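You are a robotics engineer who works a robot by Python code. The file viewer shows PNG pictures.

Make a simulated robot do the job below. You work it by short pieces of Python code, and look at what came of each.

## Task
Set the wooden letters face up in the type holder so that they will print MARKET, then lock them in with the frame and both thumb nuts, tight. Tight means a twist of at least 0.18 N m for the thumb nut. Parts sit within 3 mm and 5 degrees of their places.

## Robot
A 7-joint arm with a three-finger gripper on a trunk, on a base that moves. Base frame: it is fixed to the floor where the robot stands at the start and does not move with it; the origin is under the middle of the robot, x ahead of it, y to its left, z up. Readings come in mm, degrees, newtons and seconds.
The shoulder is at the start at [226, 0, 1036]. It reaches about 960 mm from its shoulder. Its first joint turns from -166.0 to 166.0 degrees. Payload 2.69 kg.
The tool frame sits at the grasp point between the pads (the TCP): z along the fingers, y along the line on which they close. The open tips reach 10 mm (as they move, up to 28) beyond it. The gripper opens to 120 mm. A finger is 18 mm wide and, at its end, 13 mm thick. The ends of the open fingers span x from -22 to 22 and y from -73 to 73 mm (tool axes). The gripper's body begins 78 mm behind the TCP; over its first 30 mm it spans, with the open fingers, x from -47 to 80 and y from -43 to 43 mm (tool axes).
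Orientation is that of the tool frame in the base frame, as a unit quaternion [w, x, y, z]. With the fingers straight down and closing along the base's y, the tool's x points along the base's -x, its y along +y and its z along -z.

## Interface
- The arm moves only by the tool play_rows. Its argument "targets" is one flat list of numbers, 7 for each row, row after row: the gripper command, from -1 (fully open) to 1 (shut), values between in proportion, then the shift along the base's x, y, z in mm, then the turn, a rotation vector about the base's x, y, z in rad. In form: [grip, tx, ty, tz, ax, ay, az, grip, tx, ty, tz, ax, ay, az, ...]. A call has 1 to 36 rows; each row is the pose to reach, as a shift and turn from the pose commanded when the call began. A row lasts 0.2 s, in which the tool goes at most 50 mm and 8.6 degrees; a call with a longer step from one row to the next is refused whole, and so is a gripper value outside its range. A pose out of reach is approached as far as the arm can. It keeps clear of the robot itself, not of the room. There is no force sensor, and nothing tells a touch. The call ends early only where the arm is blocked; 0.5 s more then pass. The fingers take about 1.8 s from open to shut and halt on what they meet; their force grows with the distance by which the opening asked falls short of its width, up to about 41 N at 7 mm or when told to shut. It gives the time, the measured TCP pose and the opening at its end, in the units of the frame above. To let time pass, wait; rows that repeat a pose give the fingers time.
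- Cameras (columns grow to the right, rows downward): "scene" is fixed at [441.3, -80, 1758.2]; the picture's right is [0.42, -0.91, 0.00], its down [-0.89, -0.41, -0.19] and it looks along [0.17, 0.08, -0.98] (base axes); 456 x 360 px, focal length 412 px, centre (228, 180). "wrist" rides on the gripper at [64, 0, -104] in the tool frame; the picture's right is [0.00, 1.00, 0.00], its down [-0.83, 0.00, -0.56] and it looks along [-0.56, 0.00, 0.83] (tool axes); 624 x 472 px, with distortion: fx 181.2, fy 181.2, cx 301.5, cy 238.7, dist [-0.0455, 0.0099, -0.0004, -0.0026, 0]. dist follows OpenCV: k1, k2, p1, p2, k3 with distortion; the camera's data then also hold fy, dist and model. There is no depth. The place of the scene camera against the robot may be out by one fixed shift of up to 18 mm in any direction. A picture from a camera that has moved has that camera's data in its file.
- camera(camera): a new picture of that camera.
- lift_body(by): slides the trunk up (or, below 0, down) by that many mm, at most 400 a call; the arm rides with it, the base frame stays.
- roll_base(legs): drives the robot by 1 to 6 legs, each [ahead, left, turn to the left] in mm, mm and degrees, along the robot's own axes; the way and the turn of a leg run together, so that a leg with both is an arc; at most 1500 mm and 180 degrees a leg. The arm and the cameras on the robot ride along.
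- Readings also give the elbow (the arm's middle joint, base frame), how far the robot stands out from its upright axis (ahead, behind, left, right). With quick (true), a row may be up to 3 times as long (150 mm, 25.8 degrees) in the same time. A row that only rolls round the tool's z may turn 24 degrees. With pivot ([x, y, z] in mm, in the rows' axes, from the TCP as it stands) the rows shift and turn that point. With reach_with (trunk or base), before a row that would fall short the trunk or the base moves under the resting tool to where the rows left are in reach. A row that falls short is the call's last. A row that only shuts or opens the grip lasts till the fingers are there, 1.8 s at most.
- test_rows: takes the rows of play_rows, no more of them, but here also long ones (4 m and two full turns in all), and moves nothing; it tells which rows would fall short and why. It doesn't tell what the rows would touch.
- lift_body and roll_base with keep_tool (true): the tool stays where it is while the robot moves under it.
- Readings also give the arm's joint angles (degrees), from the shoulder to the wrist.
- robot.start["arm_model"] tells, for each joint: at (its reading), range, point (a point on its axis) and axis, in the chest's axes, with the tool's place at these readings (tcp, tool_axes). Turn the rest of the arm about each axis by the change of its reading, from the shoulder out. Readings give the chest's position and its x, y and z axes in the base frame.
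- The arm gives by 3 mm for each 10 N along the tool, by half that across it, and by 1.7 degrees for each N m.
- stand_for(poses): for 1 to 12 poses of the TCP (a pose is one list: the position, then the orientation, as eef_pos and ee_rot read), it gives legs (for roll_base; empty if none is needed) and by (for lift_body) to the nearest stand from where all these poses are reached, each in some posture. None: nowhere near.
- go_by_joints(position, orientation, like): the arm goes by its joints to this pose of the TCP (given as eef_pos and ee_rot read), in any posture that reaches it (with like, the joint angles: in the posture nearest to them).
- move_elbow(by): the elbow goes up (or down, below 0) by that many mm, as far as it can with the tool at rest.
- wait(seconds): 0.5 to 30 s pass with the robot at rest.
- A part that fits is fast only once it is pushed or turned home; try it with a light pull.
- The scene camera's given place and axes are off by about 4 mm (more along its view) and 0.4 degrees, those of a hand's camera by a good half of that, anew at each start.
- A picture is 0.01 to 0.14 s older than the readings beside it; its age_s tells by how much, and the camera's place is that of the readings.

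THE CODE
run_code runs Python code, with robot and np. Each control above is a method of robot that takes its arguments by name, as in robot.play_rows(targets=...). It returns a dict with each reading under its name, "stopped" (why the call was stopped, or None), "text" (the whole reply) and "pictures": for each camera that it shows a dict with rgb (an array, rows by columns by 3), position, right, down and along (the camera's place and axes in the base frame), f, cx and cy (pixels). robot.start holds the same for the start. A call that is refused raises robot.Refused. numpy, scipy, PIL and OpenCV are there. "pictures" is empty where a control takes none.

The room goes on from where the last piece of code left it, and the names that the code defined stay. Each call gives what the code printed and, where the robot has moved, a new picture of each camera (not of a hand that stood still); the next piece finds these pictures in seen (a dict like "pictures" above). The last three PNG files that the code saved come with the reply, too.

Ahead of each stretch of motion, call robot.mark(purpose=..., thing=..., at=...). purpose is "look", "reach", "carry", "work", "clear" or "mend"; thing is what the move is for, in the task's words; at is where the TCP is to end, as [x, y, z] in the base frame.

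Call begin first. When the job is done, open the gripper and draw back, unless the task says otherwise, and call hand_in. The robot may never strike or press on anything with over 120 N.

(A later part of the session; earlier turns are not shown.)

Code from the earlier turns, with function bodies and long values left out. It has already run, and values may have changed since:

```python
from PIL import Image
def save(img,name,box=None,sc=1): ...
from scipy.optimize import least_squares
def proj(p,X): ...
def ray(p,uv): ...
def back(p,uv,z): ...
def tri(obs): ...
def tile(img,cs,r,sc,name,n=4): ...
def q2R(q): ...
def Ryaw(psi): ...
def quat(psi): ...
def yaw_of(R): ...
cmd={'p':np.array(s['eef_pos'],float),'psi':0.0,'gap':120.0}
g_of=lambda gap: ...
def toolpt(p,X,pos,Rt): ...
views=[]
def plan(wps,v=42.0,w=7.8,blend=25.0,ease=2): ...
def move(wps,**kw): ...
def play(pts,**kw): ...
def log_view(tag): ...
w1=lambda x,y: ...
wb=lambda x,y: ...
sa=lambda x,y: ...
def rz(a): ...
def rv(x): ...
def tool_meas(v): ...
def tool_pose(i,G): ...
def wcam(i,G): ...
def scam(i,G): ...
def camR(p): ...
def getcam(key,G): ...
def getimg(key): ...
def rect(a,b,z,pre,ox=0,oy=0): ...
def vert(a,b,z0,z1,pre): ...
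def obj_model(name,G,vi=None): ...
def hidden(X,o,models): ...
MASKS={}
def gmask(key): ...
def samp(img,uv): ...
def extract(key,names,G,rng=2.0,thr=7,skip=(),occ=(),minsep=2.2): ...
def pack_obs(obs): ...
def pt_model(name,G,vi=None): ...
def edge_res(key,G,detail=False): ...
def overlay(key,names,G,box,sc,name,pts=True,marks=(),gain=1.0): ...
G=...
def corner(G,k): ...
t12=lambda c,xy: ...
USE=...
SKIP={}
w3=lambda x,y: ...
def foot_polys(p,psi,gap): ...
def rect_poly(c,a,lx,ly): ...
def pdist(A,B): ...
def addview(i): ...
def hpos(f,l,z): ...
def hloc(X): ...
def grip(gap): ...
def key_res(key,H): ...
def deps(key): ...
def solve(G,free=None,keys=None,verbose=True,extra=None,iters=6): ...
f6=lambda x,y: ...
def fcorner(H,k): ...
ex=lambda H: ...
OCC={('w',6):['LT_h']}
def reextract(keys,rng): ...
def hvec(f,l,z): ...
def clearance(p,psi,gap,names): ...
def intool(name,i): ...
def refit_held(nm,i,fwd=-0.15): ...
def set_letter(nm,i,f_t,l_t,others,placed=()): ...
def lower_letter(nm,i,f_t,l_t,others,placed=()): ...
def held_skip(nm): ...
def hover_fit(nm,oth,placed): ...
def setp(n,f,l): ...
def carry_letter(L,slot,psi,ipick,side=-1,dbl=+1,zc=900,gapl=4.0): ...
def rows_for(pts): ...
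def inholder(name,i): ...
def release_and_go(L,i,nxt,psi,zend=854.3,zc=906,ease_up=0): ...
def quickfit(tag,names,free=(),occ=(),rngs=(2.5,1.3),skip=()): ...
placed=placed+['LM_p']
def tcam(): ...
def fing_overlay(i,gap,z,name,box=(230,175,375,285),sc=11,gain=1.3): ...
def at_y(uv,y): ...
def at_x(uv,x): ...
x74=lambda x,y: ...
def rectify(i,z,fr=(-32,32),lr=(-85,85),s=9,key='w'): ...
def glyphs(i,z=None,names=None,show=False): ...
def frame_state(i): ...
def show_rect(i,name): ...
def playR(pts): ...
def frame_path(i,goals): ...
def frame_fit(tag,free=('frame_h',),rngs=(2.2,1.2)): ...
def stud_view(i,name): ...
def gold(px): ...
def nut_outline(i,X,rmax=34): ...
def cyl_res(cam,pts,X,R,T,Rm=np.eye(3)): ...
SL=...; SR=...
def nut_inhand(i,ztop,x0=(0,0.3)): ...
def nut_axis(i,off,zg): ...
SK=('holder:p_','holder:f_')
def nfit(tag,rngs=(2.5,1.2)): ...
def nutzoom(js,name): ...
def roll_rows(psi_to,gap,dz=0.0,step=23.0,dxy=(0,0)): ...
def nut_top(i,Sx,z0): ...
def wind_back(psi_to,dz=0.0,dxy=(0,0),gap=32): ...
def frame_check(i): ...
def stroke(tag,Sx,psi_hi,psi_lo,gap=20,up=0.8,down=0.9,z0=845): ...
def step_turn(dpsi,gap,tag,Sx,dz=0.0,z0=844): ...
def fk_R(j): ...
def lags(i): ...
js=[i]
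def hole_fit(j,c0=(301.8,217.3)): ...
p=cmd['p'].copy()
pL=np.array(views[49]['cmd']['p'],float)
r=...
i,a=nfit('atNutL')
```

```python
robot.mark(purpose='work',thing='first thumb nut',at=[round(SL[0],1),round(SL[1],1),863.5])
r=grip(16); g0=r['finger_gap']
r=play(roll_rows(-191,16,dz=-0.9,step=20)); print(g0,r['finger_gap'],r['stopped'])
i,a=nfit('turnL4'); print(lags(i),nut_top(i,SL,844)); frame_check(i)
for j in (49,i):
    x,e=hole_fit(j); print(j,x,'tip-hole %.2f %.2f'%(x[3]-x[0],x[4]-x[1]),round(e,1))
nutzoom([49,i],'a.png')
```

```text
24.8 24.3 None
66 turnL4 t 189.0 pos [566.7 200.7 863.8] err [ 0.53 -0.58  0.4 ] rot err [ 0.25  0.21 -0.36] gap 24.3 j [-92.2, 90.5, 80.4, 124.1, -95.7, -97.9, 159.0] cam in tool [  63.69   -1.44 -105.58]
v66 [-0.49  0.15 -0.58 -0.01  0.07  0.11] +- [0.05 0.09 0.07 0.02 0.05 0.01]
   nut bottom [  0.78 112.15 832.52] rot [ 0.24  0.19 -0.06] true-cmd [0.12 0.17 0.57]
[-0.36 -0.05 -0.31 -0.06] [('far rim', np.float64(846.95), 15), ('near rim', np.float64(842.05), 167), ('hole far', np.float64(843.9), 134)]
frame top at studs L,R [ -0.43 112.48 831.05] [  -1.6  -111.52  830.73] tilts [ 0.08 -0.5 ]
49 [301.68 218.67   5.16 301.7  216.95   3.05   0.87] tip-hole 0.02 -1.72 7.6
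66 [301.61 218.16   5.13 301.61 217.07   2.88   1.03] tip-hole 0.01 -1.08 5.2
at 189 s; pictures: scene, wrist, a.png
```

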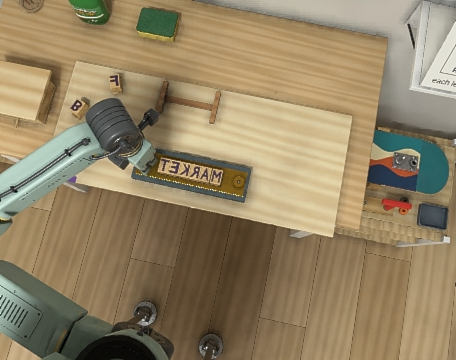

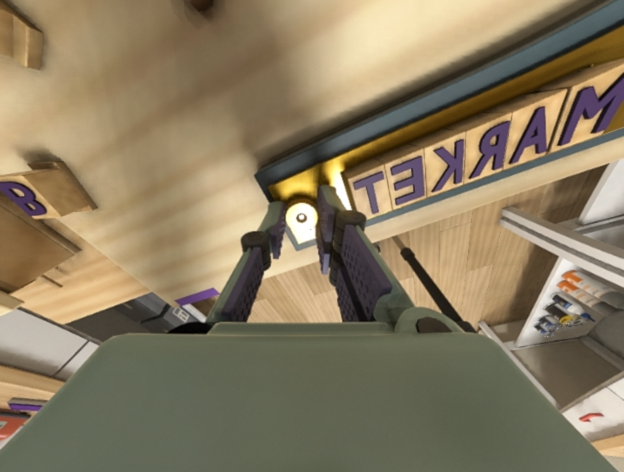

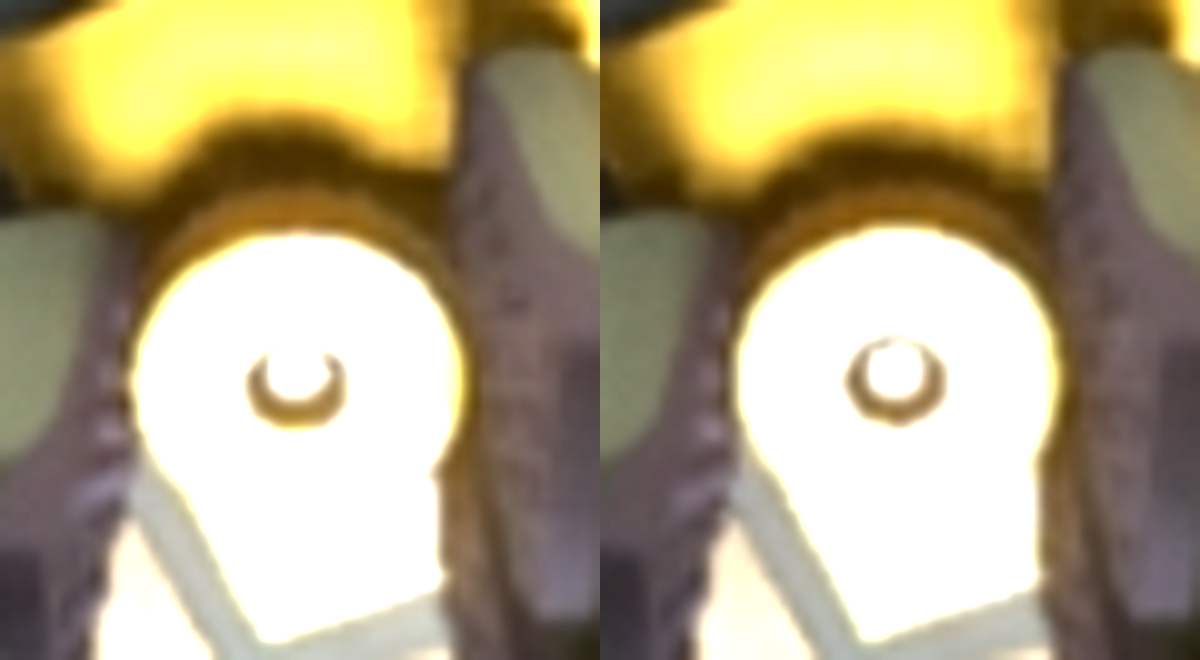

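```python
i66=i
grip(32); r=play(roll_rows(129,32,dz=0.3,dxy=hvec(-0.4,0,0)[:2]))
r=grip(16); g0=r['finger_gap']
r=play(roll_rows(-191,16,dz=-0.6,step=20)); print(g0,r['finger_gap'],r['stopped'])
i,a=nfit('turnL5'); print(lags(i),nut_top(i,SL,843)); frame_check(i)
for j in (i66,i):
    x,e=hole_fit(j); print(j,x,'tip-hole %.2f %.2f'%(x[3]-x[0],x[4]-x[1]),round(e,1))
nutzoom([i66,i],'a.png')
```

```text
25.0 25.0 None
67 turnL5 t 198.2 pos [565.9 200.1 864.4] err [ 0.12 -1.09  1.3 ] rot err [-0.02 -0.23  0.22] gap 25.0 j [-92.6, 90.5, 80.4, 124.3, -95.7, -97.5, 158.6] cam in tool [  63.42   -1.66 -103.65]
v67 [ 0.21  0.69  0.03 -0.24  0.18  0.04] +- [0.05 0.09 0.08 0.03 0.05 0.01]
   nut bottom [  0.61 112.09 832.81] rot [-0.2  -0.05  0.44] true-cmd [0.28 0.38 1.16]
[0.22 0.51 0.29 0.44] [('far rim', np.float64(845.95), 8), ('near rim', np.float64(841.8), 171), ('hole far', np.float64(843.6), 141)]
frame top at studs L,R [ -0.32 112.4  831.09] [  -1.39 -111.6   831.44] tilts [-0.09  0.08]
66 [301.61 218.16   5.13 301.61 217.07   2.88   1.03] tip-hole 0.01 -1.08 5.2
67 [301.65 217.63   5.11 301.58 216.99   2.91   1.03] tip-hole -0.06 -0.64 6.3
at 198 s; pictures: scene, wrist, a.png
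```

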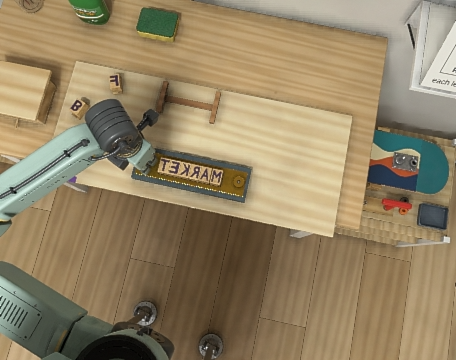

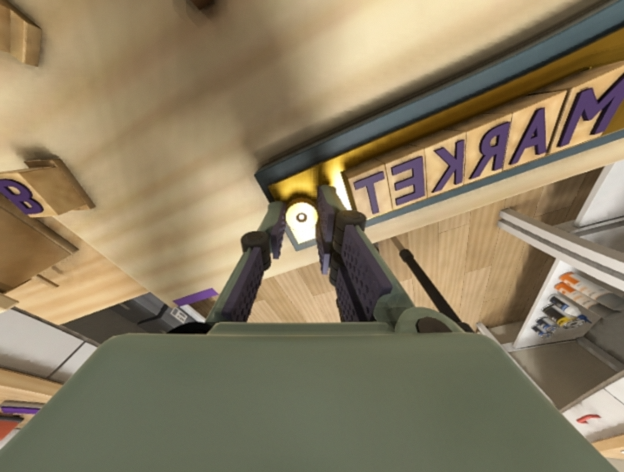

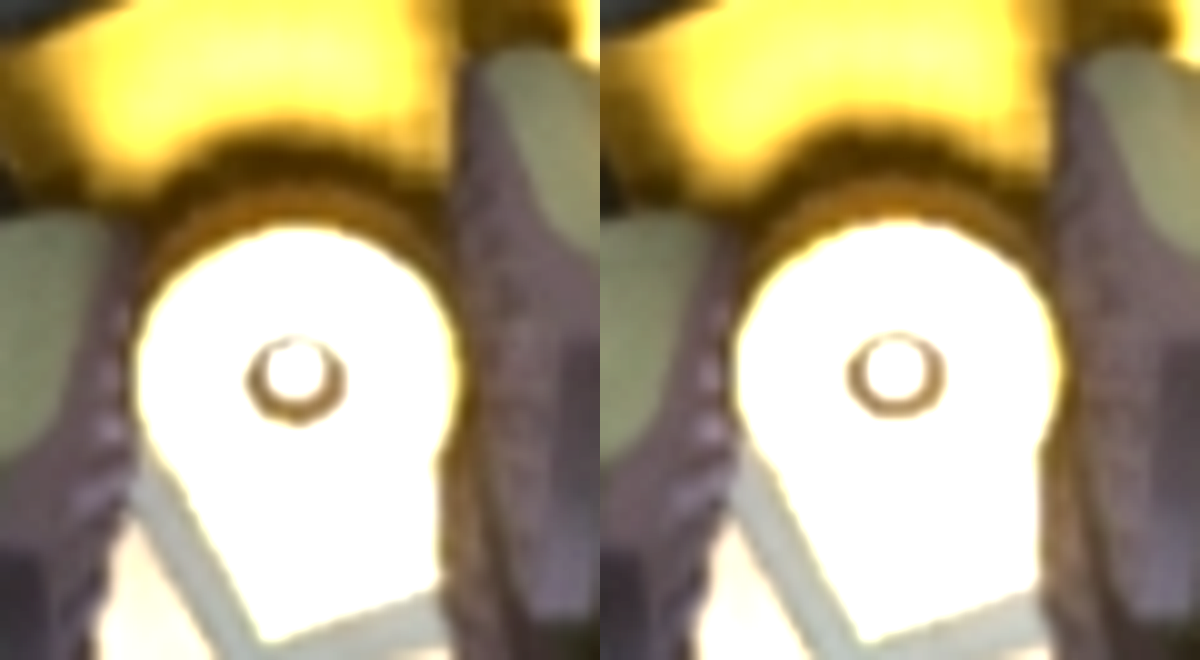

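```python
i67=i
grip(32); r=play(roll_rows(-191+180,32,dz=0.0,dxy=hvec(-0.3,0,0)[:2]))
r=grip(16); g0=r['finger_gap']
r=play(roll_rows(-191,16,dz=-0.3,step=16)); print(g0,r['finger_gap'],r['stopped'])
i,a=nfit('turnL6'); print(lags(i),nut_top(i,SL,843)); frame_check(i)
for j in (i67,i):
    x,e=hole_fit(j); print(j,x,'tip-hole %.2f %.2f'%(x[3]-x[0],x[4]-x[1]),round(e,1))
nutzoom([i67,i],'a.png')
```

```text
25.0 25.0 None
68 turnL6 t 204.9 pos [565.7 201.5 863.1] err [0.21 0.38 0.3 ] rot err [ 0.33 -0.15  0.33] gap 25.0 j [-92.5, 90.8, 80.6, 124.4, -95.6, -97.4, 158.2] cam in tool [  64.9     0.6  -103.41]
v68 [-0.54  0.46  0.1  -0.03  0.08  0.04] +- [0.05 0.09 0.07 0.02 0.05 0.01]
   nut bottom [  0.2  112.33 831.47] rot [ 0.33 -0.04  0.6 ] true-cmd [0.1  0.34 0.12]
[0.33 0.72 0.51 0.6 ] [('far rim', np.float64(845.95), 13), ('near rim', np.float64(841.75), 171), ('hole far', np.float64(843.15), 139)]
frame top at studs L,R [ -0.28 112.42 830.74] [  -1.54 -111.57  831.45] tilts [-0.18 -0.04]
67 [301.65 217.63   5.11 301.58 216.99   2.91   1.03] tip-hole -0.06 -0.64 6.3
68 [301.64 217.67   5.11 301.57 216.99   2.91   1.06] tip-hole -0.07 -0.68 6.8
at 205 s; pictures: scene, wrist, a.png
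```

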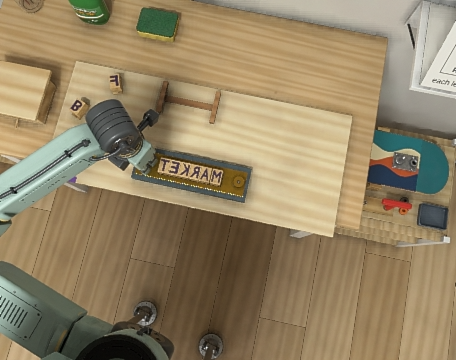

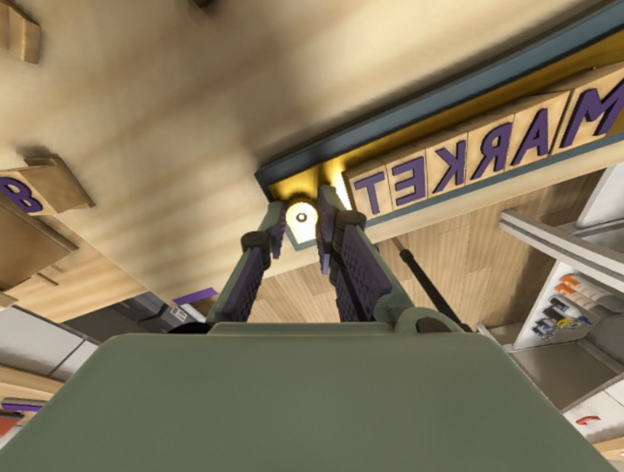

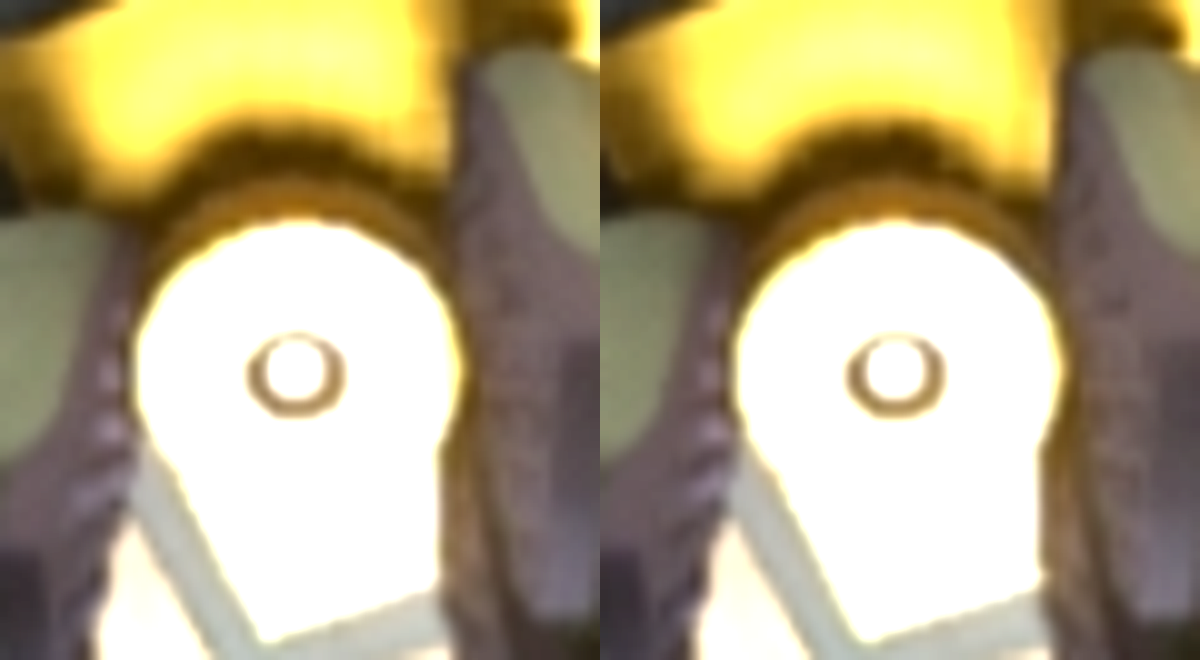

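```python
p=cmd['p'].copy()
robot.mark(purpose='clear',thing='first thumb nut',at=[round(p[0]-45,1),round(p[1]+25,1),985])
grip(33)
r=move([((p[0],p[1],900),cmd['psi'],36),((p[0]-45,p[1]+25,985),cmd['psi'],100)],v=36,blend=12,ease=2)
print(r['text'])
v=log_view('final'); i=len(views)-1; addview(i); k=('w',i)
MASKS[100]=MASKS[120]+MASKS[74]
USE[k]=['holder','frame_p']+placed; OCC[k]=[]; SKIP[k]=SK
for rng in (2.5,1.2):
    reextract([k],rng); solve(G,['v%d'%i],keys=[k])
frame_check(i)
save(v['s']['rgb'],'a.png',(50,55,360,235),5)
overlay(k,USE[k],G,(250,60,560,260),5,'b.png',pts=False,marks=[SL,SR])
im,f,l=rectify(i,851.5,fr=(-45,45),lr=(-140,140),s=5.5); Image.fromarray(im).save('c.png')
print(glyphs(68)); print([(n,hloc(np.r_[G[n][:2],0])[:2]) for n in placed])
```

```text
t: 207.3
eef_pos: [520.6, 226.0, 985.0]
ee_rot: [0.002, 0.995, -0.097, 0.001]
finger_gap: 100.5
joint angles: [-99.5, 99.6, 65.2, 121.4, -112.0, -105.2, 164.0]
elbow: [199.7, 354.0, 1109.3]
joints allow a turn about the tool's z of: [10.0, -70.0]
trunk travel left (down, up): [-613.0, 0.0]
robot x, y, heading: [0.1, 0.8, 0.1]
stands out: [608.0, 306.0, 424.0, 306.0]
chest position: [125.8, -1.2, 1037.2]
chest axes: [[1.0, 0.0, 0.0002], [0.0, 1.0, 0.0], [-0.0002, 0.0, 1.0]]
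69 final t 207.3 pos [520.6 226.  985. ] err [ 0.11 -0.12  0.  ] rot err [-0.24 -0.09 -0.14] gap 100.5 j [-99.5, 99.6, 65.2, 121.4, -112.0, -105.2, 164.0] cam in tool [  63.54   -0.14 -104.05]
v69 [-0.11 -1.24 -0.86 -0.07  0.05  0.24] +- [0.25 0.21 0.3  0.07 0.09 0.05]
v69 [-0.12 -1.23 -0.82 -0.07  0.04  0.24] +- [0.25 0.2  0.3  0.07 0.09 0.05]
frame top at studs L,R [ -0.52 111.84 829.83] [  -0.54 -112.14  832.94] tilts [-0.79  0.39]
{'LT_p': (np.float64(0.56), np.float64(26.9)), 'LE_p': (np.float64(0.33), np.float64(26.7)), 'LK_p': (np.float64(0.11), np.float64(26.7)), 'LR_p': (np.float64(0.0), np.float64(26.7)), 'LA_p': (np.float64(-0.28), np.float64(26.8)), 'LM_p': (np.float64(-0.33), np.float64(26.9))}
[('LT_p', array([-0.5, 60.8])), ('LE_p', array([-0.5, 36.7])), ('LK_p', array([-0.5, 12.8])), ('LR_p', array([ -0.5, -10.9])), ('LA_p', array([ -0.5, -34.8])), ('LM_p', array([ -0.5, -60.2]))]
at 207 s; pictures: scene, wrist, a.png, b.png, c.png
```

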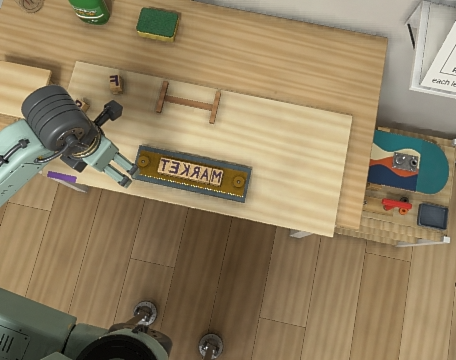

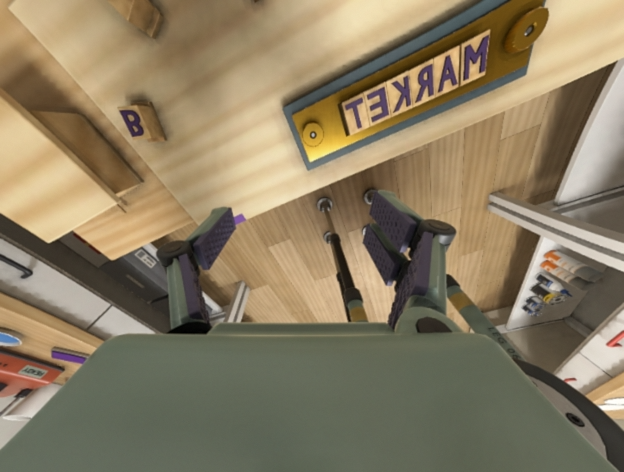

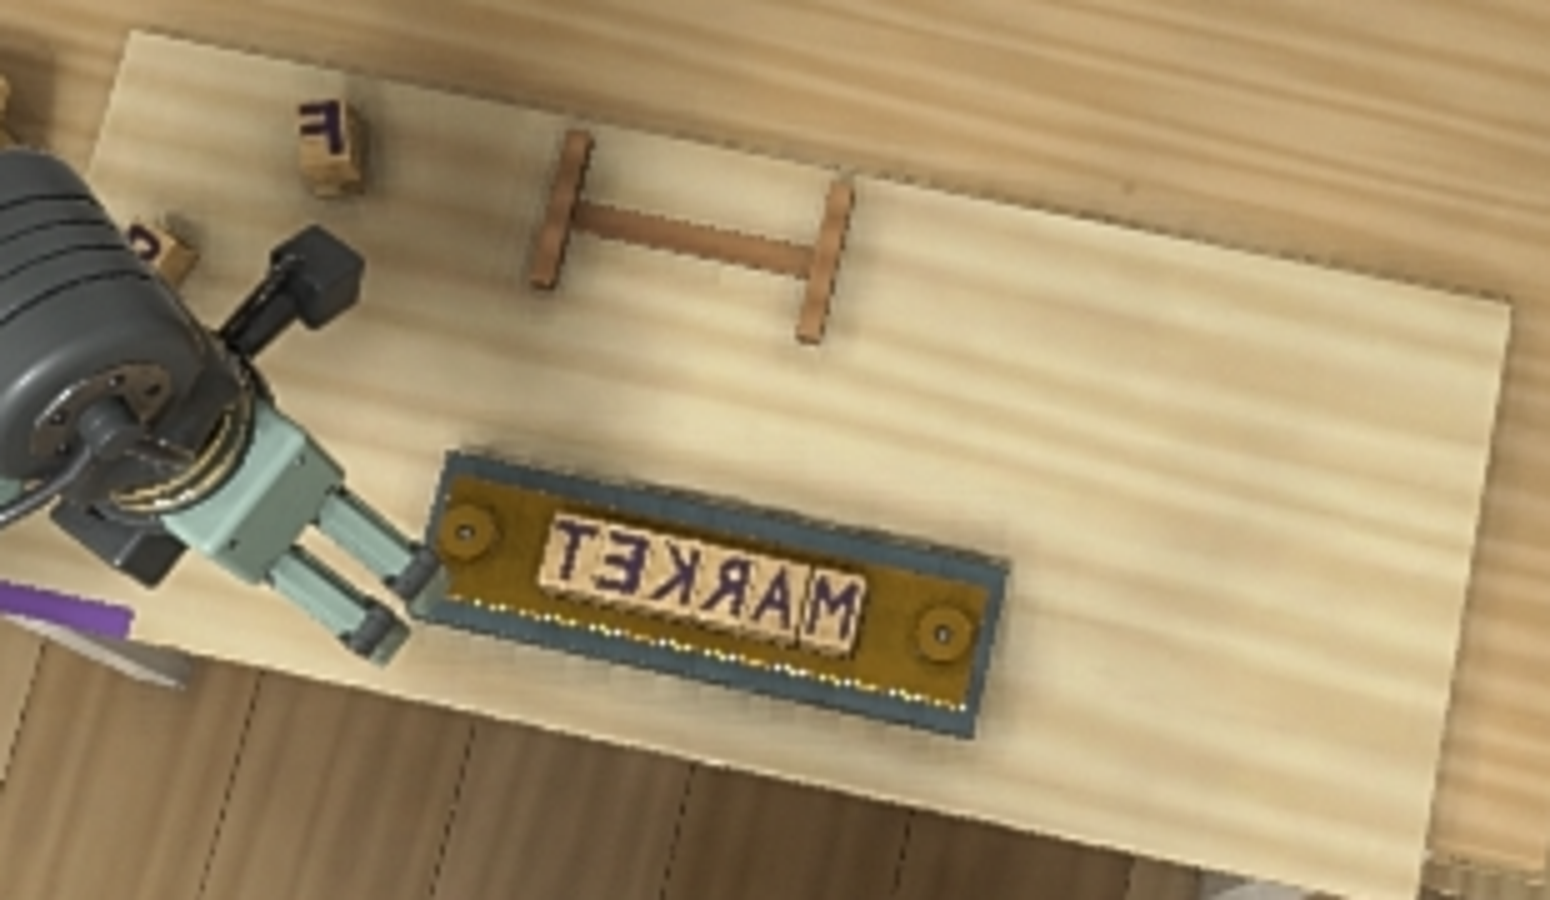

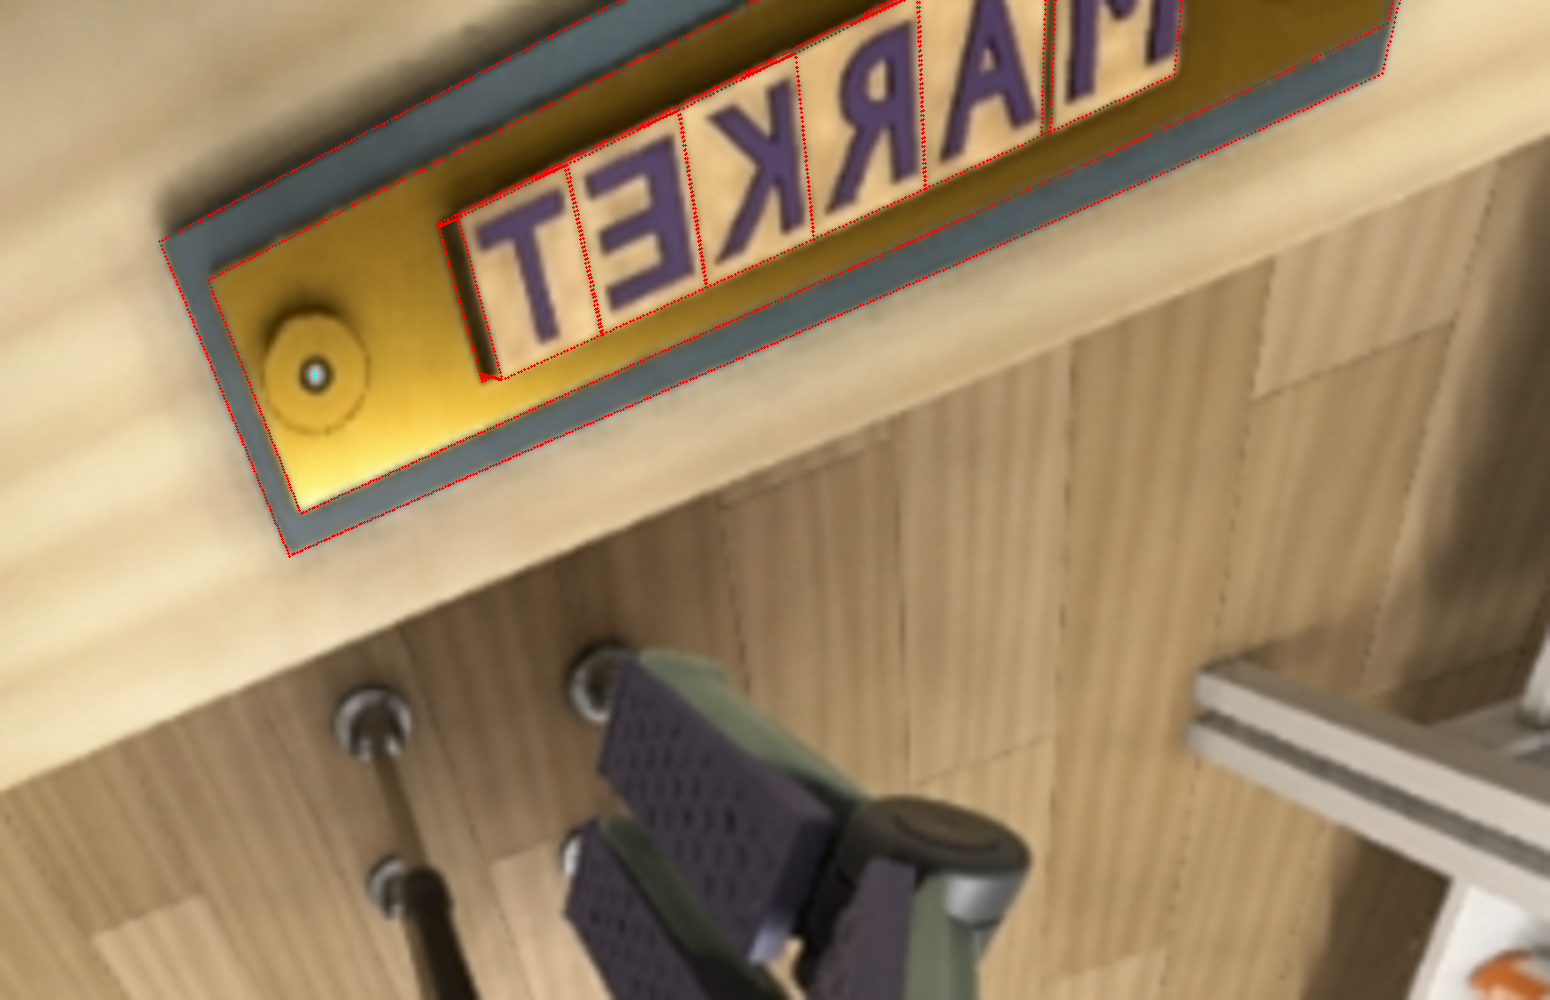

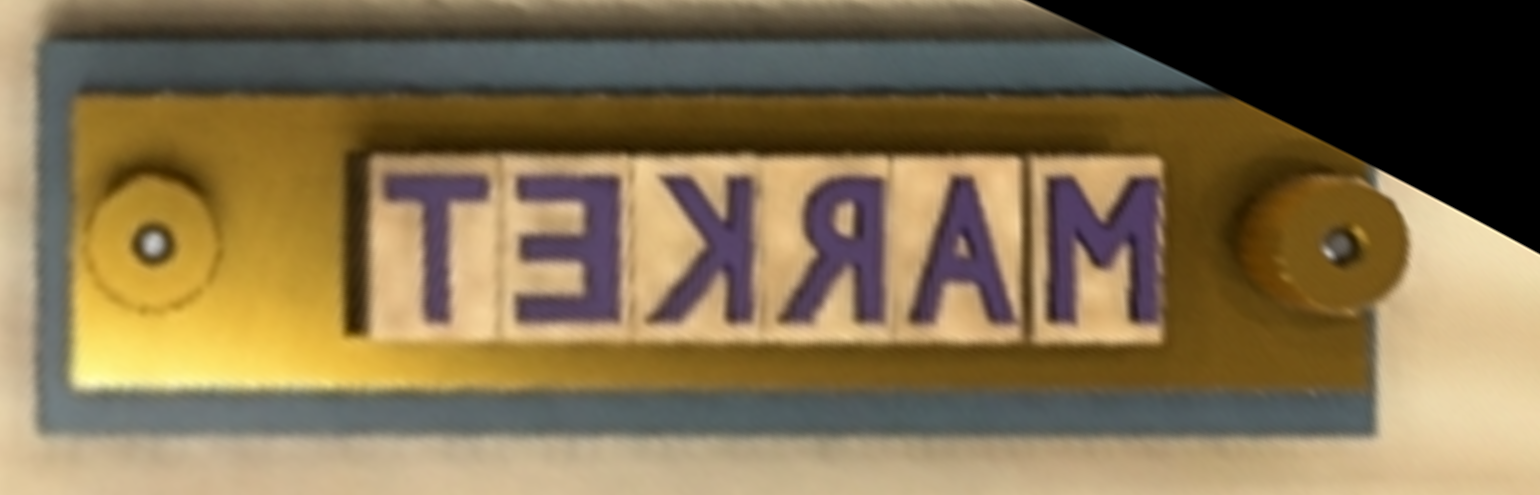

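Request:
hand_in()

```text
Handed in.
```

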